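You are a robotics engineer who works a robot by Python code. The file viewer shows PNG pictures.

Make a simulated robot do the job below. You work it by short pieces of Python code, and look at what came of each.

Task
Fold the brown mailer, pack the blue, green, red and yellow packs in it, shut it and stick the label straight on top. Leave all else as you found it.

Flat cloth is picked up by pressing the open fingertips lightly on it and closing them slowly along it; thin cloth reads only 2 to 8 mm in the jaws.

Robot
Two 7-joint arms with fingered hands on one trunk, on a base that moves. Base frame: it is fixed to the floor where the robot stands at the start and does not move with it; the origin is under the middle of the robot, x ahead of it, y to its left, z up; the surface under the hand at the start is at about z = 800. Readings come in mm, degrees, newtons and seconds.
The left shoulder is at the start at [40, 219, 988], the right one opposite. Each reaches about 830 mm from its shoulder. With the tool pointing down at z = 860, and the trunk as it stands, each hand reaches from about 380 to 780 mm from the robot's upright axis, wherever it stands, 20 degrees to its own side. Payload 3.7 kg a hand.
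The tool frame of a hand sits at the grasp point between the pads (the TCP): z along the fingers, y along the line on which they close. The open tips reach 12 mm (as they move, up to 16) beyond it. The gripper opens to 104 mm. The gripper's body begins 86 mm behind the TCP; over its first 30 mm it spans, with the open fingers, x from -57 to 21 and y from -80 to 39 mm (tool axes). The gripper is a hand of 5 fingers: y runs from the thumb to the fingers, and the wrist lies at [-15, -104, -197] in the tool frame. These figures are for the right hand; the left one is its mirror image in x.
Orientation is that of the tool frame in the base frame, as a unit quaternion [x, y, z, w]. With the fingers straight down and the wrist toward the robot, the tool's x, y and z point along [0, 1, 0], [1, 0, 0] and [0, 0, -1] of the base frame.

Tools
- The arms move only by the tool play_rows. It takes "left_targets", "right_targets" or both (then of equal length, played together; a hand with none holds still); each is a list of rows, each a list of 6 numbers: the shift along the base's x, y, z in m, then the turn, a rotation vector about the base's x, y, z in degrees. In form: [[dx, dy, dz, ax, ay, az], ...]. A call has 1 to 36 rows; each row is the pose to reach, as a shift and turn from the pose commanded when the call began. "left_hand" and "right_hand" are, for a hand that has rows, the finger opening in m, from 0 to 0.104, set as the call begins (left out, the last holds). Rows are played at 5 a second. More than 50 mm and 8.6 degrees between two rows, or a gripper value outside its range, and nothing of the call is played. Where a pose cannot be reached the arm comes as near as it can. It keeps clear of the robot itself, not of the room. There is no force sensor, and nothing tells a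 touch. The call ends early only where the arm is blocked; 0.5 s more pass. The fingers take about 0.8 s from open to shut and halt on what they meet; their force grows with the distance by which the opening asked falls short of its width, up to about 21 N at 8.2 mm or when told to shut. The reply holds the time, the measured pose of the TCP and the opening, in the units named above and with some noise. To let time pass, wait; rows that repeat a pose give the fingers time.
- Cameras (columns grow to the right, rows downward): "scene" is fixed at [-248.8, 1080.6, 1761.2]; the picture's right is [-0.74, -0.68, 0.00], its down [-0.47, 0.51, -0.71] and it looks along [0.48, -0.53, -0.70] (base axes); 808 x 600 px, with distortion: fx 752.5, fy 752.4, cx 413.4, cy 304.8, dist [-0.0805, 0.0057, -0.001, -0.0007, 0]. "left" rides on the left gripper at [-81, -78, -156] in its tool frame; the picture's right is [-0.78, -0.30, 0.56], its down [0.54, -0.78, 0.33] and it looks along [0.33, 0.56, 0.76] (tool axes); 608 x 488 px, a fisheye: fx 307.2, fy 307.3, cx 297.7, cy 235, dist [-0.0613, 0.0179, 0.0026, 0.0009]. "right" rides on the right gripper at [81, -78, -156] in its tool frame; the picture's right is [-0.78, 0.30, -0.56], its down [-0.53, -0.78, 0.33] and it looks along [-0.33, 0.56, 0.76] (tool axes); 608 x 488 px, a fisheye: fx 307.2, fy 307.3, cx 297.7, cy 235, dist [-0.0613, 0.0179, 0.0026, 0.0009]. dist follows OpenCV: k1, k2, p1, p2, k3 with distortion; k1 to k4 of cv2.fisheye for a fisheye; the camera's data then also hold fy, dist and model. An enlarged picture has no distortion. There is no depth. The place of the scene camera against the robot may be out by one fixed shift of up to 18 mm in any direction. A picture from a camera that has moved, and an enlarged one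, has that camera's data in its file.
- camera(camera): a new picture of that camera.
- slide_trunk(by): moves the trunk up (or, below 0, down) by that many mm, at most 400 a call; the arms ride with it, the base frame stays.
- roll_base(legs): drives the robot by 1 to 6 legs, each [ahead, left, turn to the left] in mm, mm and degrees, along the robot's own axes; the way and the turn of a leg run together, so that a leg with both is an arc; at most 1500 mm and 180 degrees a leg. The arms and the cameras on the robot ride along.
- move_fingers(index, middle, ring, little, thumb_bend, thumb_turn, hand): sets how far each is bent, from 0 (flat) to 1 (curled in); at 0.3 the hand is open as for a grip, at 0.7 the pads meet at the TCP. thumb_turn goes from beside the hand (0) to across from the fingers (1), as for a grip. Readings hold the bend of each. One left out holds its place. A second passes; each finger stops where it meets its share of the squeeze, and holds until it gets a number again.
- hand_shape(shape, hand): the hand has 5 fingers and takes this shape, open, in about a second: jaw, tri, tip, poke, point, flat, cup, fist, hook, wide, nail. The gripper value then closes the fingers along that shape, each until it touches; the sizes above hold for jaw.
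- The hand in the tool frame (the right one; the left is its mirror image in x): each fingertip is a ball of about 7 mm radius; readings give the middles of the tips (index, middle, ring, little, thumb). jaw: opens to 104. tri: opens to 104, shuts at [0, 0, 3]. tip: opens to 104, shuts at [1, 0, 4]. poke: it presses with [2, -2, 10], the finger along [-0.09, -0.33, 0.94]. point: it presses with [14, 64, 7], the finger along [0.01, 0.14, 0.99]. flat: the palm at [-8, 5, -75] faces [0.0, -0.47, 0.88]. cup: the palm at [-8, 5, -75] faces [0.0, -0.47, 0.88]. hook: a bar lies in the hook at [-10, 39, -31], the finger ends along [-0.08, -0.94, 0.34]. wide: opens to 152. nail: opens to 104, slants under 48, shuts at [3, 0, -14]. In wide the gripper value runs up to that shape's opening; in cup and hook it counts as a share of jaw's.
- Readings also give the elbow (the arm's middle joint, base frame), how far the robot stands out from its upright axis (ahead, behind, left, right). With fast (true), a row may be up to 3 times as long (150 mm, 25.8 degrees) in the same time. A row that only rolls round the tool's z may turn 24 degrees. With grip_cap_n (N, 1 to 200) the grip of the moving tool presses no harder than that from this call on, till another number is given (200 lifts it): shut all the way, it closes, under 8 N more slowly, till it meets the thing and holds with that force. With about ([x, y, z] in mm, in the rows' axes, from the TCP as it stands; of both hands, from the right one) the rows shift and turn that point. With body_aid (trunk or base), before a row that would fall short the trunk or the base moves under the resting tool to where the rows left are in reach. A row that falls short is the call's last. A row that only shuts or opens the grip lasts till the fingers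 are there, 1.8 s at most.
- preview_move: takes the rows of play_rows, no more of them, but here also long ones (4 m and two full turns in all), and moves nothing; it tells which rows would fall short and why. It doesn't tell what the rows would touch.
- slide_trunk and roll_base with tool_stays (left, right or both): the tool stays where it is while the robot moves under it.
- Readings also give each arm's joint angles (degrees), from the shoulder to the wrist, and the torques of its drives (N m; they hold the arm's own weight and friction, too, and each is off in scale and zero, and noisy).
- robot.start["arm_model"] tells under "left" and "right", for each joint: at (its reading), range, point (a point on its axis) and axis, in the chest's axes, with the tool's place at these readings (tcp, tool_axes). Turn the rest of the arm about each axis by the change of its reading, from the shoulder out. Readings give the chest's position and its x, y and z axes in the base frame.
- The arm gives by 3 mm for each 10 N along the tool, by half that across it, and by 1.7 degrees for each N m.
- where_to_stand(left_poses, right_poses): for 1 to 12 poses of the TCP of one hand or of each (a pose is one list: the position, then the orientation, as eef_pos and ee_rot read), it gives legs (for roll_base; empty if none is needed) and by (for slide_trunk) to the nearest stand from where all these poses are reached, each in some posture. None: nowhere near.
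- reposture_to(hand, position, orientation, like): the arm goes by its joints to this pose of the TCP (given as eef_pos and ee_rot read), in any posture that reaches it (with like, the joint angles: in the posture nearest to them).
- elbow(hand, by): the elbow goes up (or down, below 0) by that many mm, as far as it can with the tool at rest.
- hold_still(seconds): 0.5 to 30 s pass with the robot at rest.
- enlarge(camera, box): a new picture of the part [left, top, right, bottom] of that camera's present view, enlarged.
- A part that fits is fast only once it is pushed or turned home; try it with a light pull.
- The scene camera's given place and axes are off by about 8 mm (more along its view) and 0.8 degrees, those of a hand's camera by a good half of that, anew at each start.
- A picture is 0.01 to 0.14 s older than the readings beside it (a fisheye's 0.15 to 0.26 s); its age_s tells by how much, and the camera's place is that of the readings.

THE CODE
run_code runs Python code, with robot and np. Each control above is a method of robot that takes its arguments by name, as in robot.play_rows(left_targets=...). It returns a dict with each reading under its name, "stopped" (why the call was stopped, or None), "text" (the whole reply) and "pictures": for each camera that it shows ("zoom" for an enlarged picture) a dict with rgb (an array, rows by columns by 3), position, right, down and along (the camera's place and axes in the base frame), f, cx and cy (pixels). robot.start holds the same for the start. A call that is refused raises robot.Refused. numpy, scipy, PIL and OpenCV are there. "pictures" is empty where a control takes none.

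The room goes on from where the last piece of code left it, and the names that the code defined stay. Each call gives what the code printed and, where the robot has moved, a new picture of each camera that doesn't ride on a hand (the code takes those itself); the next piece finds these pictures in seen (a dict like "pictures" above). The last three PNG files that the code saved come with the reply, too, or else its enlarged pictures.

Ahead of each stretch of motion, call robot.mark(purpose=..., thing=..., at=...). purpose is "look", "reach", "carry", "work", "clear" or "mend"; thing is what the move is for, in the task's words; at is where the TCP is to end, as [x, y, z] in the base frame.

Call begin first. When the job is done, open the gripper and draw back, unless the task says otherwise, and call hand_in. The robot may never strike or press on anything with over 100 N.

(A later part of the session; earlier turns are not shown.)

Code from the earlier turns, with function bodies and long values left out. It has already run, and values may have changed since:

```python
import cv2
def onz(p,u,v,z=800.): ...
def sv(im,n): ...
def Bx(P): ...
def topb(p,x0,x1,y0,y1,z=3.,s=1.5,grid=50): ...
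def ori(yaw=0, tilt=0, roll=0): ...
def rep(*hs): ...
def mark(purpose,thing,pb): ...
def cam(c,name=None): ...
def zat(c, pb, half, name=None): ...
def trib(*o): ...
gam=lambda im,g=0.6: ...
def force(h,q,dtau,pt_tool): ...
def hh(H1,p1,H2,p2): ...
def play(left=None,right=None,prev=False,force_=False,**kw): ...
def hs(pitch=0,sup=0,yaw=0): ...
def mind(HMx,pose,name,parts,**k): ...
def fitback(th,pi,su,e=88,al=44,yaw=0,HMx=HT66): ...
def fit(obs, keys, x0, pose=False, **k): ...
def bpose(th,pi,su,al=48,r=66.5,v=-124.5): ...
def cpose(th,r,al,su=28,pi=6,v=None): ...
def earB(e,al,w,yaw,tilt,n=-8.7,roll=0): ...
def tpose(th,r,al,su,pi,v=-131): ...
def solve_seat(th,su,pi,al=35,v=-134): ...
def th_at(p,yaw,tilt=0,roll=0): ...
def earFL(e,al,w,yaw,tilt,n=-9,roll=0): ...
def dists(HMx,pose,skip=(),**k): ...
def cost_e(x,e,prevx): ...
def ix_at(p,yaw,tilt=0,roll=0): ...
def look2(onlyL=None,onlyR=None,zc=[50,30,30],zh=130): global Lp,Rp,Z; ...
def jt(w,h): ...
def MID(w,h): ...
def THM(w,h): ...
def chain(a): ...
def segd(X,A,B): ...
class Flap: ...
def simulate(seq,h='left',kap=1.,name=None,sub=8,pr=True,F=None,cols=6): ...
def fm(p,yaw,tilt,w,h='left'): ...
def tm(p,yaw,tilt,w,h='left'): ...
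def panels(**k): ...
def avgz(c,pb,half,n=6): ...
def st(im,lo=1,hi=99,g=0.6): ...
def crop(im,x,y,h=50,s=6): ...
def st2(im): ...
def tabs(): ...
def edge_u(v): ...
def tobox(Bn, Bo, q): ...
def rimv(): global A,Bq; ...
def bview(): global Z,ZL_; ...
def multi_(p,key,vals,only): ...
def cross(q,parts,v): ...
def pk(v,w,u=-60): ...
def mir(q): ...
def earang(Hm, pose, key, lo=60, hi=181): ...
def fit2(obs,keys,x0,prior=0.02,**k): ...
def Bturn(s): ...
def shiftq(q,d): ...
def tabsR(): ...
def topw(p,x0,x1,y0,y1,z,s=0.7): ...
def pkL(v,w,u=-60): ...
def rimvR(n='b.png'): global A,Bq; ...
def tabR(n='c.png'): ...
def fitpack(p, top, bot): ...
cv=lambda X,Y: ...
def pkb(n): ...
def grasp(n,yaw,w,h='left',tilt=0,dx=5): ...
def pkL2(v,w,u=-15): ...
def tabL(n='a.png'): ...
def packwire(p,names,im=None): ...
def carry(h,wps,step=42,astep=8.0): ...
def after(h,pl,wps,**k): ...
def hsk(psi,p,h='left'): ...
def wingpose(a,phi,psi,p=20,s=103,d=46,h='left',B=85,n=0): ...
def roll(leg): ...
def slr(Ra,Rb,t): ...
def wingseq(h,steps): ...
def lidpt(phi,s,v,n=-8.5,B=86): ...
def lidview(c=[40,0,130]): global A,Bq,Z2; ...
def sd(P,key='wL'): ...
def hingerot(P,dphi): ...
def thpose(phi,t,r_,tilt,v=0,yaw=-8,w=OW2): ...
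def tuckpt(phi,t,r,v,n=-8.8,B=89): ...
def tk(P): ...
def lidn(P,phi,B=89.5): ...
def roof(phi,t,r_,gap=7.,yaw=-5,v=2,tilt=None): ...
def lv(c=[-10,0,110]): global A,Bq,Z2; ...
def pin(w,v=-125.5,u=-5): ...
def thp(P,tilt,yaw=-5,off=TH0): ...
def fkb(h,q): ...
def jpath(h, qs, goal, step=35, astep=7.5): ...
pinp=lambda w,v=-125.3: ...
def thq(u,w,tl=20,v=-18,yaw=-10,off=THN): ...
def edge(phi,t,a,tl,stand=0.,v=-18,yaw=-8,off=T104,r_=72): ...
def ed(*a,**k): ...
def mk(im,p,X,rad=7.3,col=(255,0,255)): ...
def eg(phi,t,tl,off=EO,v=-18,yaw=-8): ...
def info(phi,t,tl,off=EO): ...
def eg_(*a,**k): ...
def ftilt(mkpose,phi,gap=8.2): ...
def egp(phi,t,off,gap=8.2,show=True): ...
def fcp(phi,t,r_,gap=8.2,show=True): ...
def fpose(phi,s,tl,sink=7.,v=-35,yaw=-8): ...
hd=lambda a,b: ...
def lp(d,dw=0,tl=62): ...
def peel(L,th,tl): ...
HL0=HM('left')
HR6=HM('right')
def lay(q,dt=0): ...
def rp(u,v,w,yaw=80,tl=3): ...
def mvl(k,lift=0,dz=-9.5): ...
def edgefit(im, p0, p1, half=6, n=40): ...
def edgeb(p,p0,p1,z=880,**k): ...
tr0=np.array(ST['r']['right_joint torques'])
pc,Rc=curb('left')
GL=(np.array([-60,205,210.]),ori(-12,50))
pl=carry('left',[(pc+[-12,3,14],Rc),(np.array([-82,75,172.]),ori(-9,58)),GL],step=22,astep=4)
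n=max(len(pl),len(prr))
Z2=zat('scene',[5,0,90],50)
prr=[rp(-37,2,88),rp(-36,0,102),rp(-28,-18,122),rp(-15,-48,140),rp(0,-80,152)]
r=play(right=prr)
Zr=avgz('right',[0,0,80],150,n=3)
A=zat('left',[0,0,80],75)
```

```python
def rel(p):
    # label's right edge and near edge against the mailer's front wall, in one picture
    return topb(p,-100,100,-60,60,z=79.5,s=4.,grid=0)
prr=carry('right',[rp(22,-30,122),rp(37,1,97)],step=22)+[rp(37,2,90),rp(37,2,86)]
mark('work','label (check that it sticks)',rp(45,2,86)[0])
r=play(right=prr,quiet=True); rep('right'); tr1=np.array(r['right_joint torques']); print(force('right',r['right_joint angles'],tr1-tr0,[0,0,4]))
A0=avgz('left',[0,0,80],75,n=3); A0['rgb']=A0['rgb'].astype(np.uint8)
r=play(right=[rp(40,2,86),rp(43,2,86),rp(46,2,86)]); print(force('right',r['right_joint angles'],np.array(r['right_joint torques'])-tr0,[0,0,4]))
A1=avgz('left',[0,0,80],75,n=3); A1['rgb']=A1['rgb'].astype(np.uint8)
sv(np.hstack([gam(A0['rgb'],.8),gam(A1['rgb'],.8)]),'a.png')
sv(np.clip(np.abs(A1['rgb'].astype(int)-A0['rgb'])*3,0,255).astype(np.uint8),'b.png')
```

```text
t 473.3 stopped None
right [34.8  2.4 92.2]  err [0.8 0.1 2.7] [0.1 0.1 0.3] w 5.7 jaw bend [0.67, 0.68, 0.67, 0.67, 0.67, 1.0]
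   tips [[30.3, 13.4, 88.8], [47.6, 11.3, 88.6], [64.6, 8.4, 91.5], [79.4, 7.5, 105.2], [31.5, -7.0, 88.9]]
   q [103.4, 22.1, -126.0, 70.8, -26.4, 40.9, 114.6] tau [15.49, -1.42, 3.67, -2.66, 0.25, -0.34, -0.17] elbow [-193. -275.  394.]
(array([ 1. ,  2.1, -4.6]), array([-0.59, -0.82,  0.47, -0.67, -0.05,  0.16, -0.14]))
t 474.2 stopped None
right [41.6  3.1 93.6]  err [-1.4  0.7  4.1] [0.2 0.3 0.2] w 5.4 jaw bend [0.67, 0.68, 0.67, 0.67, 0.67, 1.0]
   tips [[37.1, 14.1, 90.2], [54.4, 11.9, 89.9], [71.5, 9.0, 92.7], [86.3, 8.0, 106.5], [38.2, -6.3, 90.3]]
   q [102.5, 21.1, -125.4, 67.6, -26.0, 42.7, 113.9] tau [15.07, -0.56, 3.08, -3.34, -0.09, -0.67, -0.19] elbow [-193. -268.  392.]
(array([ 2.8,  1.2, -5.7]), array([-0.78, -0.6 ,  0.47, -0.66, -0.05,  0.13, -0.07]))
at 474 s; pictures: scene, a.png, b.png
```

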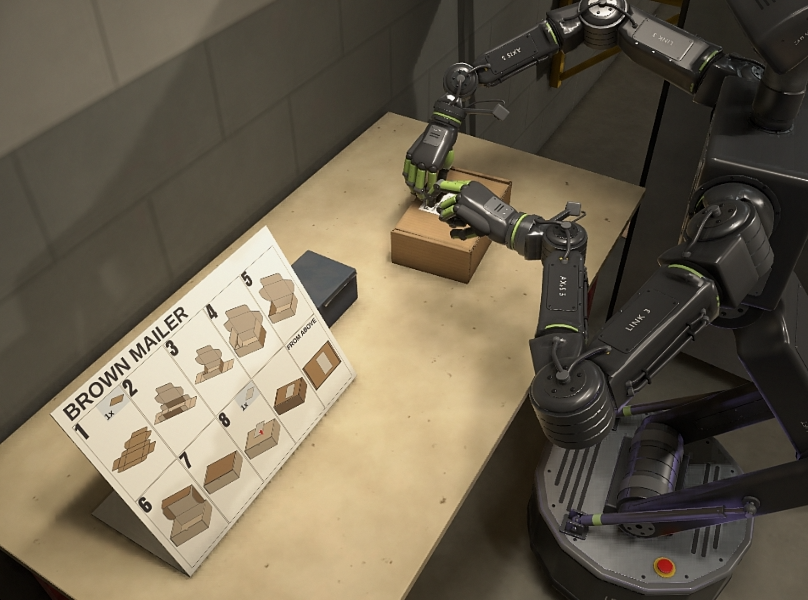

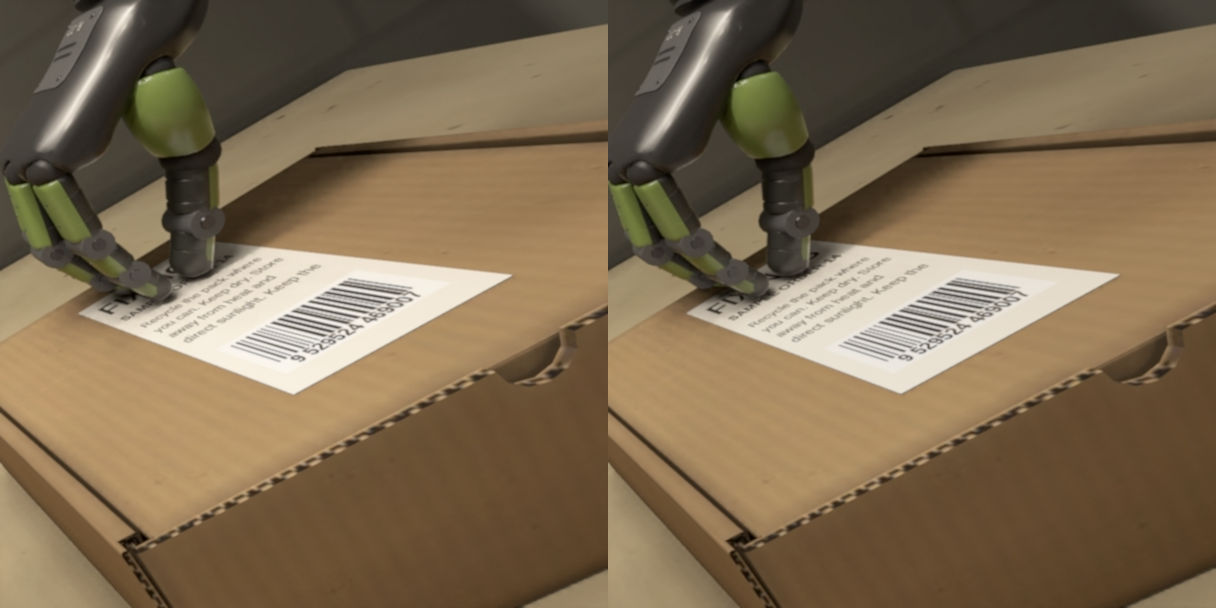

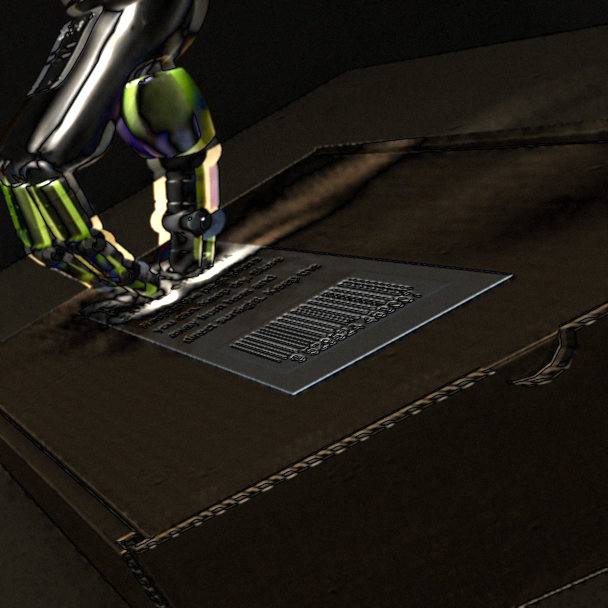

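```python
mark('work','label (press it on)',rp(44,2,79)[0])
r=play(right=[rp(44,2,82),rp(44,2,79),rp(44,2,79),rp(44,2,87),rp(43,0,99),rp(40,-10,118)],quiet=True)
GR=rp(-10,-215,215,yaw=72,tl=20); GL2=(np.array([-55,290,215.]),ori(-12,50))
prr=carry('right',[rp(22,-80,170,yaw=78,tl=8),GR],step=32,astep=5); pl=carry('left',[GL2],step=14)
mark('clear','brown mailer',GR[0])
r=play(right=prr,left=pl,lh=104,rh=104)
Zs=avgz('scene',[0,0,70],66,n=4); Zs['rgb']=Zs['rgb'].astype(np.uint8); sv(gam(Zs['rgb'],.8),'b.png')
Zr=zat('right',[0,0,60],130); A=zat('left',[0,0,60],100); sv(np.hstack([gam(A['rgb'],.75),gam(Zr['rgb'],.75)]),'a.png')
sv(topb(Zs,-100,100,-140,140,z=79.5,s=3.),'c.png')
```

```text
t 478.9 stopped None
left [-55.2 289.2 215.5]  err [-0.2 -0.8  0.5] [-0.3 -0.2  0.1] w 101.8 tri bend [0.31, 0.3, 0.95, 0.96, 0.3, 0.97]
   tips [[-18.0, 272.4, 257.9], [-14.2, 290.5, 257.0], [-97.0, 323.0, 246.2], [-99.9, 335.2, 248.5], [-90.7, 296.3, 168.5]]
   q [52.6, 83.0, -70.2, 140.1, -20.1, -45.5, 98.4] tau [7.8, 5.66, 6.33, 1.8, -0.83, -0.28, 0.02] elbow [-438.  583.  306.]
right [ -11.9 -214.7  218.6]  err [1.3 0.5 0.3] [0.  0.3 0.3] w 98.5 jaw bend [0.31, 0.3, 0.3, 0.3, 0.33, 0.97]
   tips [[-0.4, -160.9, 235.9], [15.3, -163.7, 234.8], [31.6, -170.8, 237.8], [42.5, -182.6, 255.4], [-28.9, -268.0, 196.4]]
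   q [115.5, 62.2, -120.9, 82.5, -22.6, 58.2, 104.7] tau [12.61, -4.47, 5.14, -1.55, 0.83, -0.26, 0.05] elbow [-336. -440.  400.]
at 479 s; pictures: scene, b.png, a.png, c.png
```

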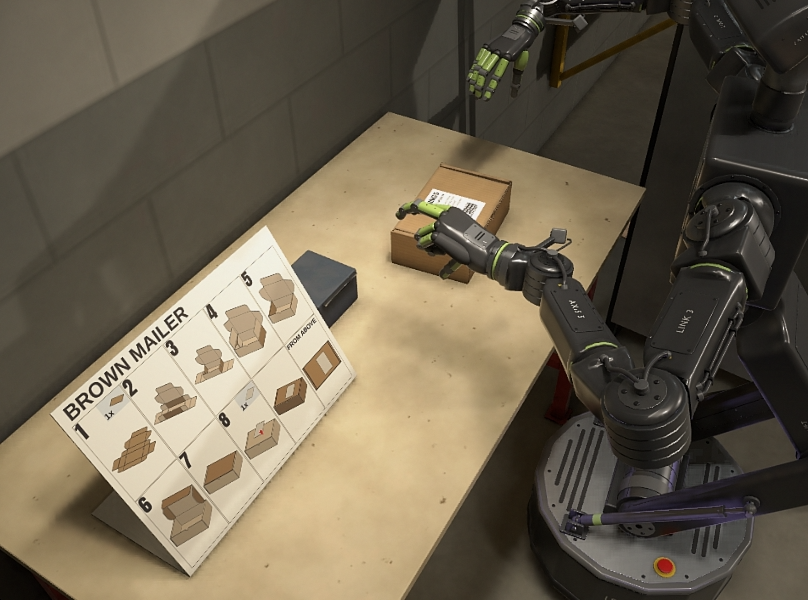

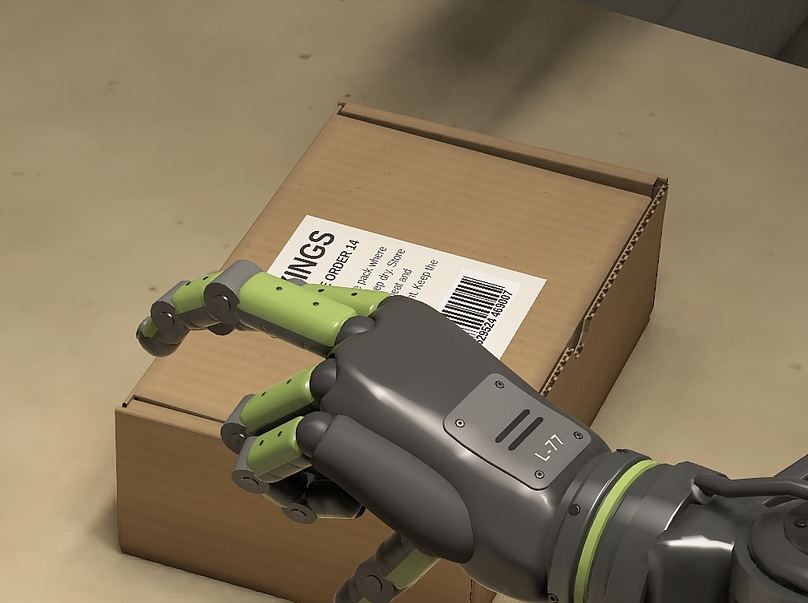

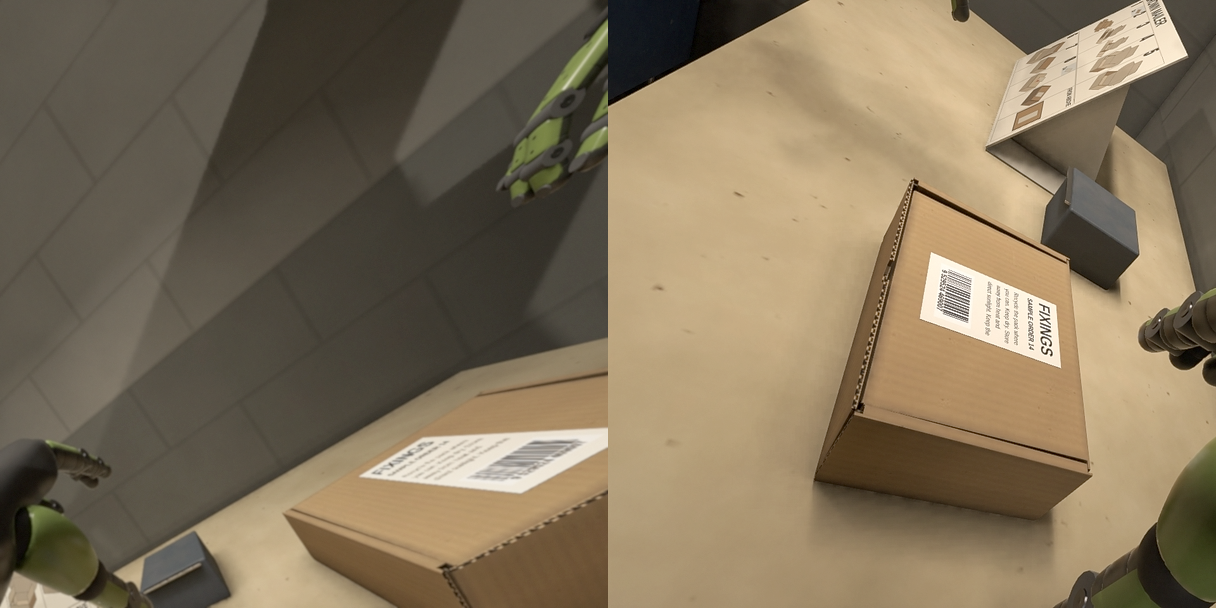

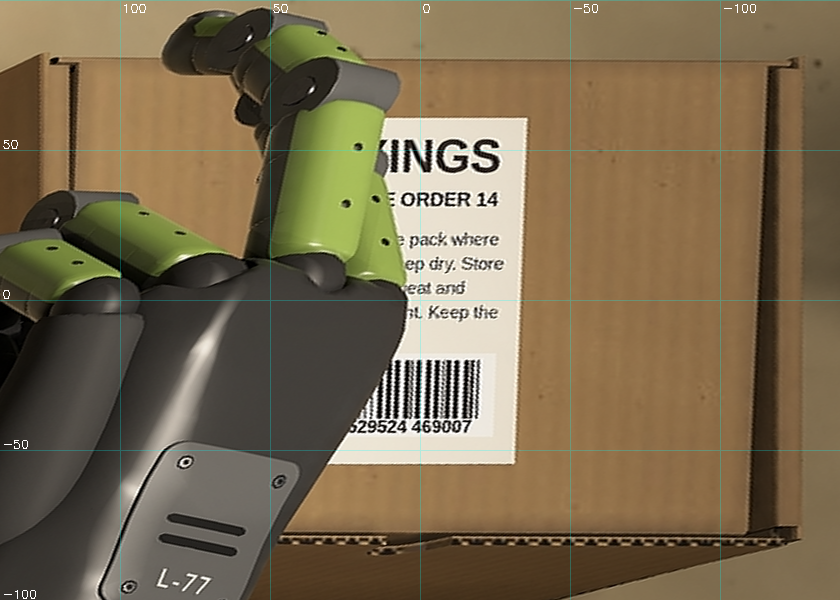

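```python
cs={'fR':trib((Zs,306,214),(Zr,1060-608,368)),'nR':trib((Zs,546,279),(Zr,920-608,318))}
print(cs)
zf,zn=cs['fR'][0][2],cs['nR'][0][2]
L4=np.array([Bx(onz(Zr,x_-608,y_,z=800+z_)) for x_,y_,z_ in [(1054,303,zf),(1060,368,zf),(920,318,zn),(932,252,zn)]]); print(L4.round(1),L4.mean(0).round(1))
print('label far/near edge',edgeb(Zr,(451,362),(447,308),z=800+zf,half=3),edgeb(Zr,(313,312),(323,257),z=800+zn,half=3),'box back',edgeb(Zr,(479,450),(462,275),z=881,half=3))
S=cam('scene'); S0=robot.start['pictures']['scene']['rgb']
sv(np.hstack([S0,S['rgb']]),'a.png')
c_=lambda im: cv2.resize(im[215:400,240:400],None,fx=3.2,fy=3.2,interpolation=cv2.INTER_CUBIC)
sv(np.hstack([c_(S0),c_(S['rgb'])]),'b.png')
```

```text
{'fR': (array([ 58.9, -33. ,  80.8]), [1.3, 1.3]), 'nR': (array([-54.7, -32.9,  78.1]), [0.9, 0.9])}
[[ 56.1  44.5  80.8]
 [ 57.2 -33.8  80.8]
 [-55.6 -33.2  78.1]
 [-55.2  43.   78.1]] [ 0.6  5.1 79.4]
label far/near edge (array([ 57.7, -26.9]), array([57.7, 38.8]), np.float64(90.0)) (array([-56.1, -27.3]), array([-56.3,  36. ]), np.float64(90.1)) box back (array([  76.6, -106.5]), array([77.5, 98.7]), np.float64(89.7))
at 479 s; pictures: a.png, b.png
```

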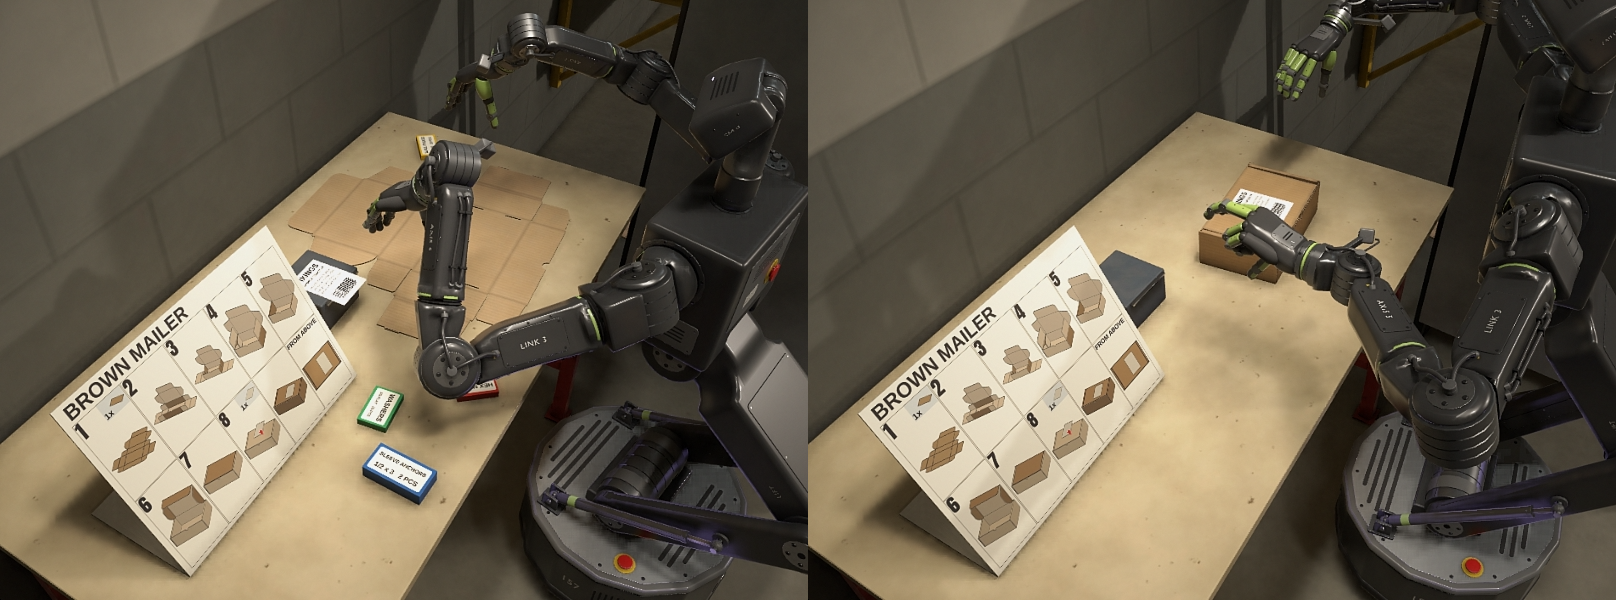

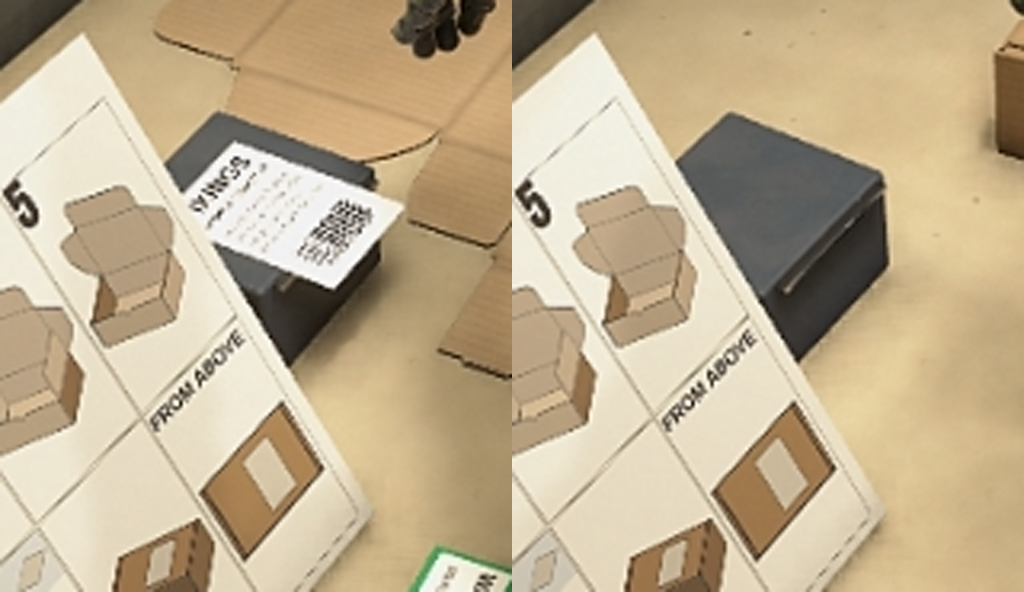

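Request:
hand_in()

```text
Handed in.
```

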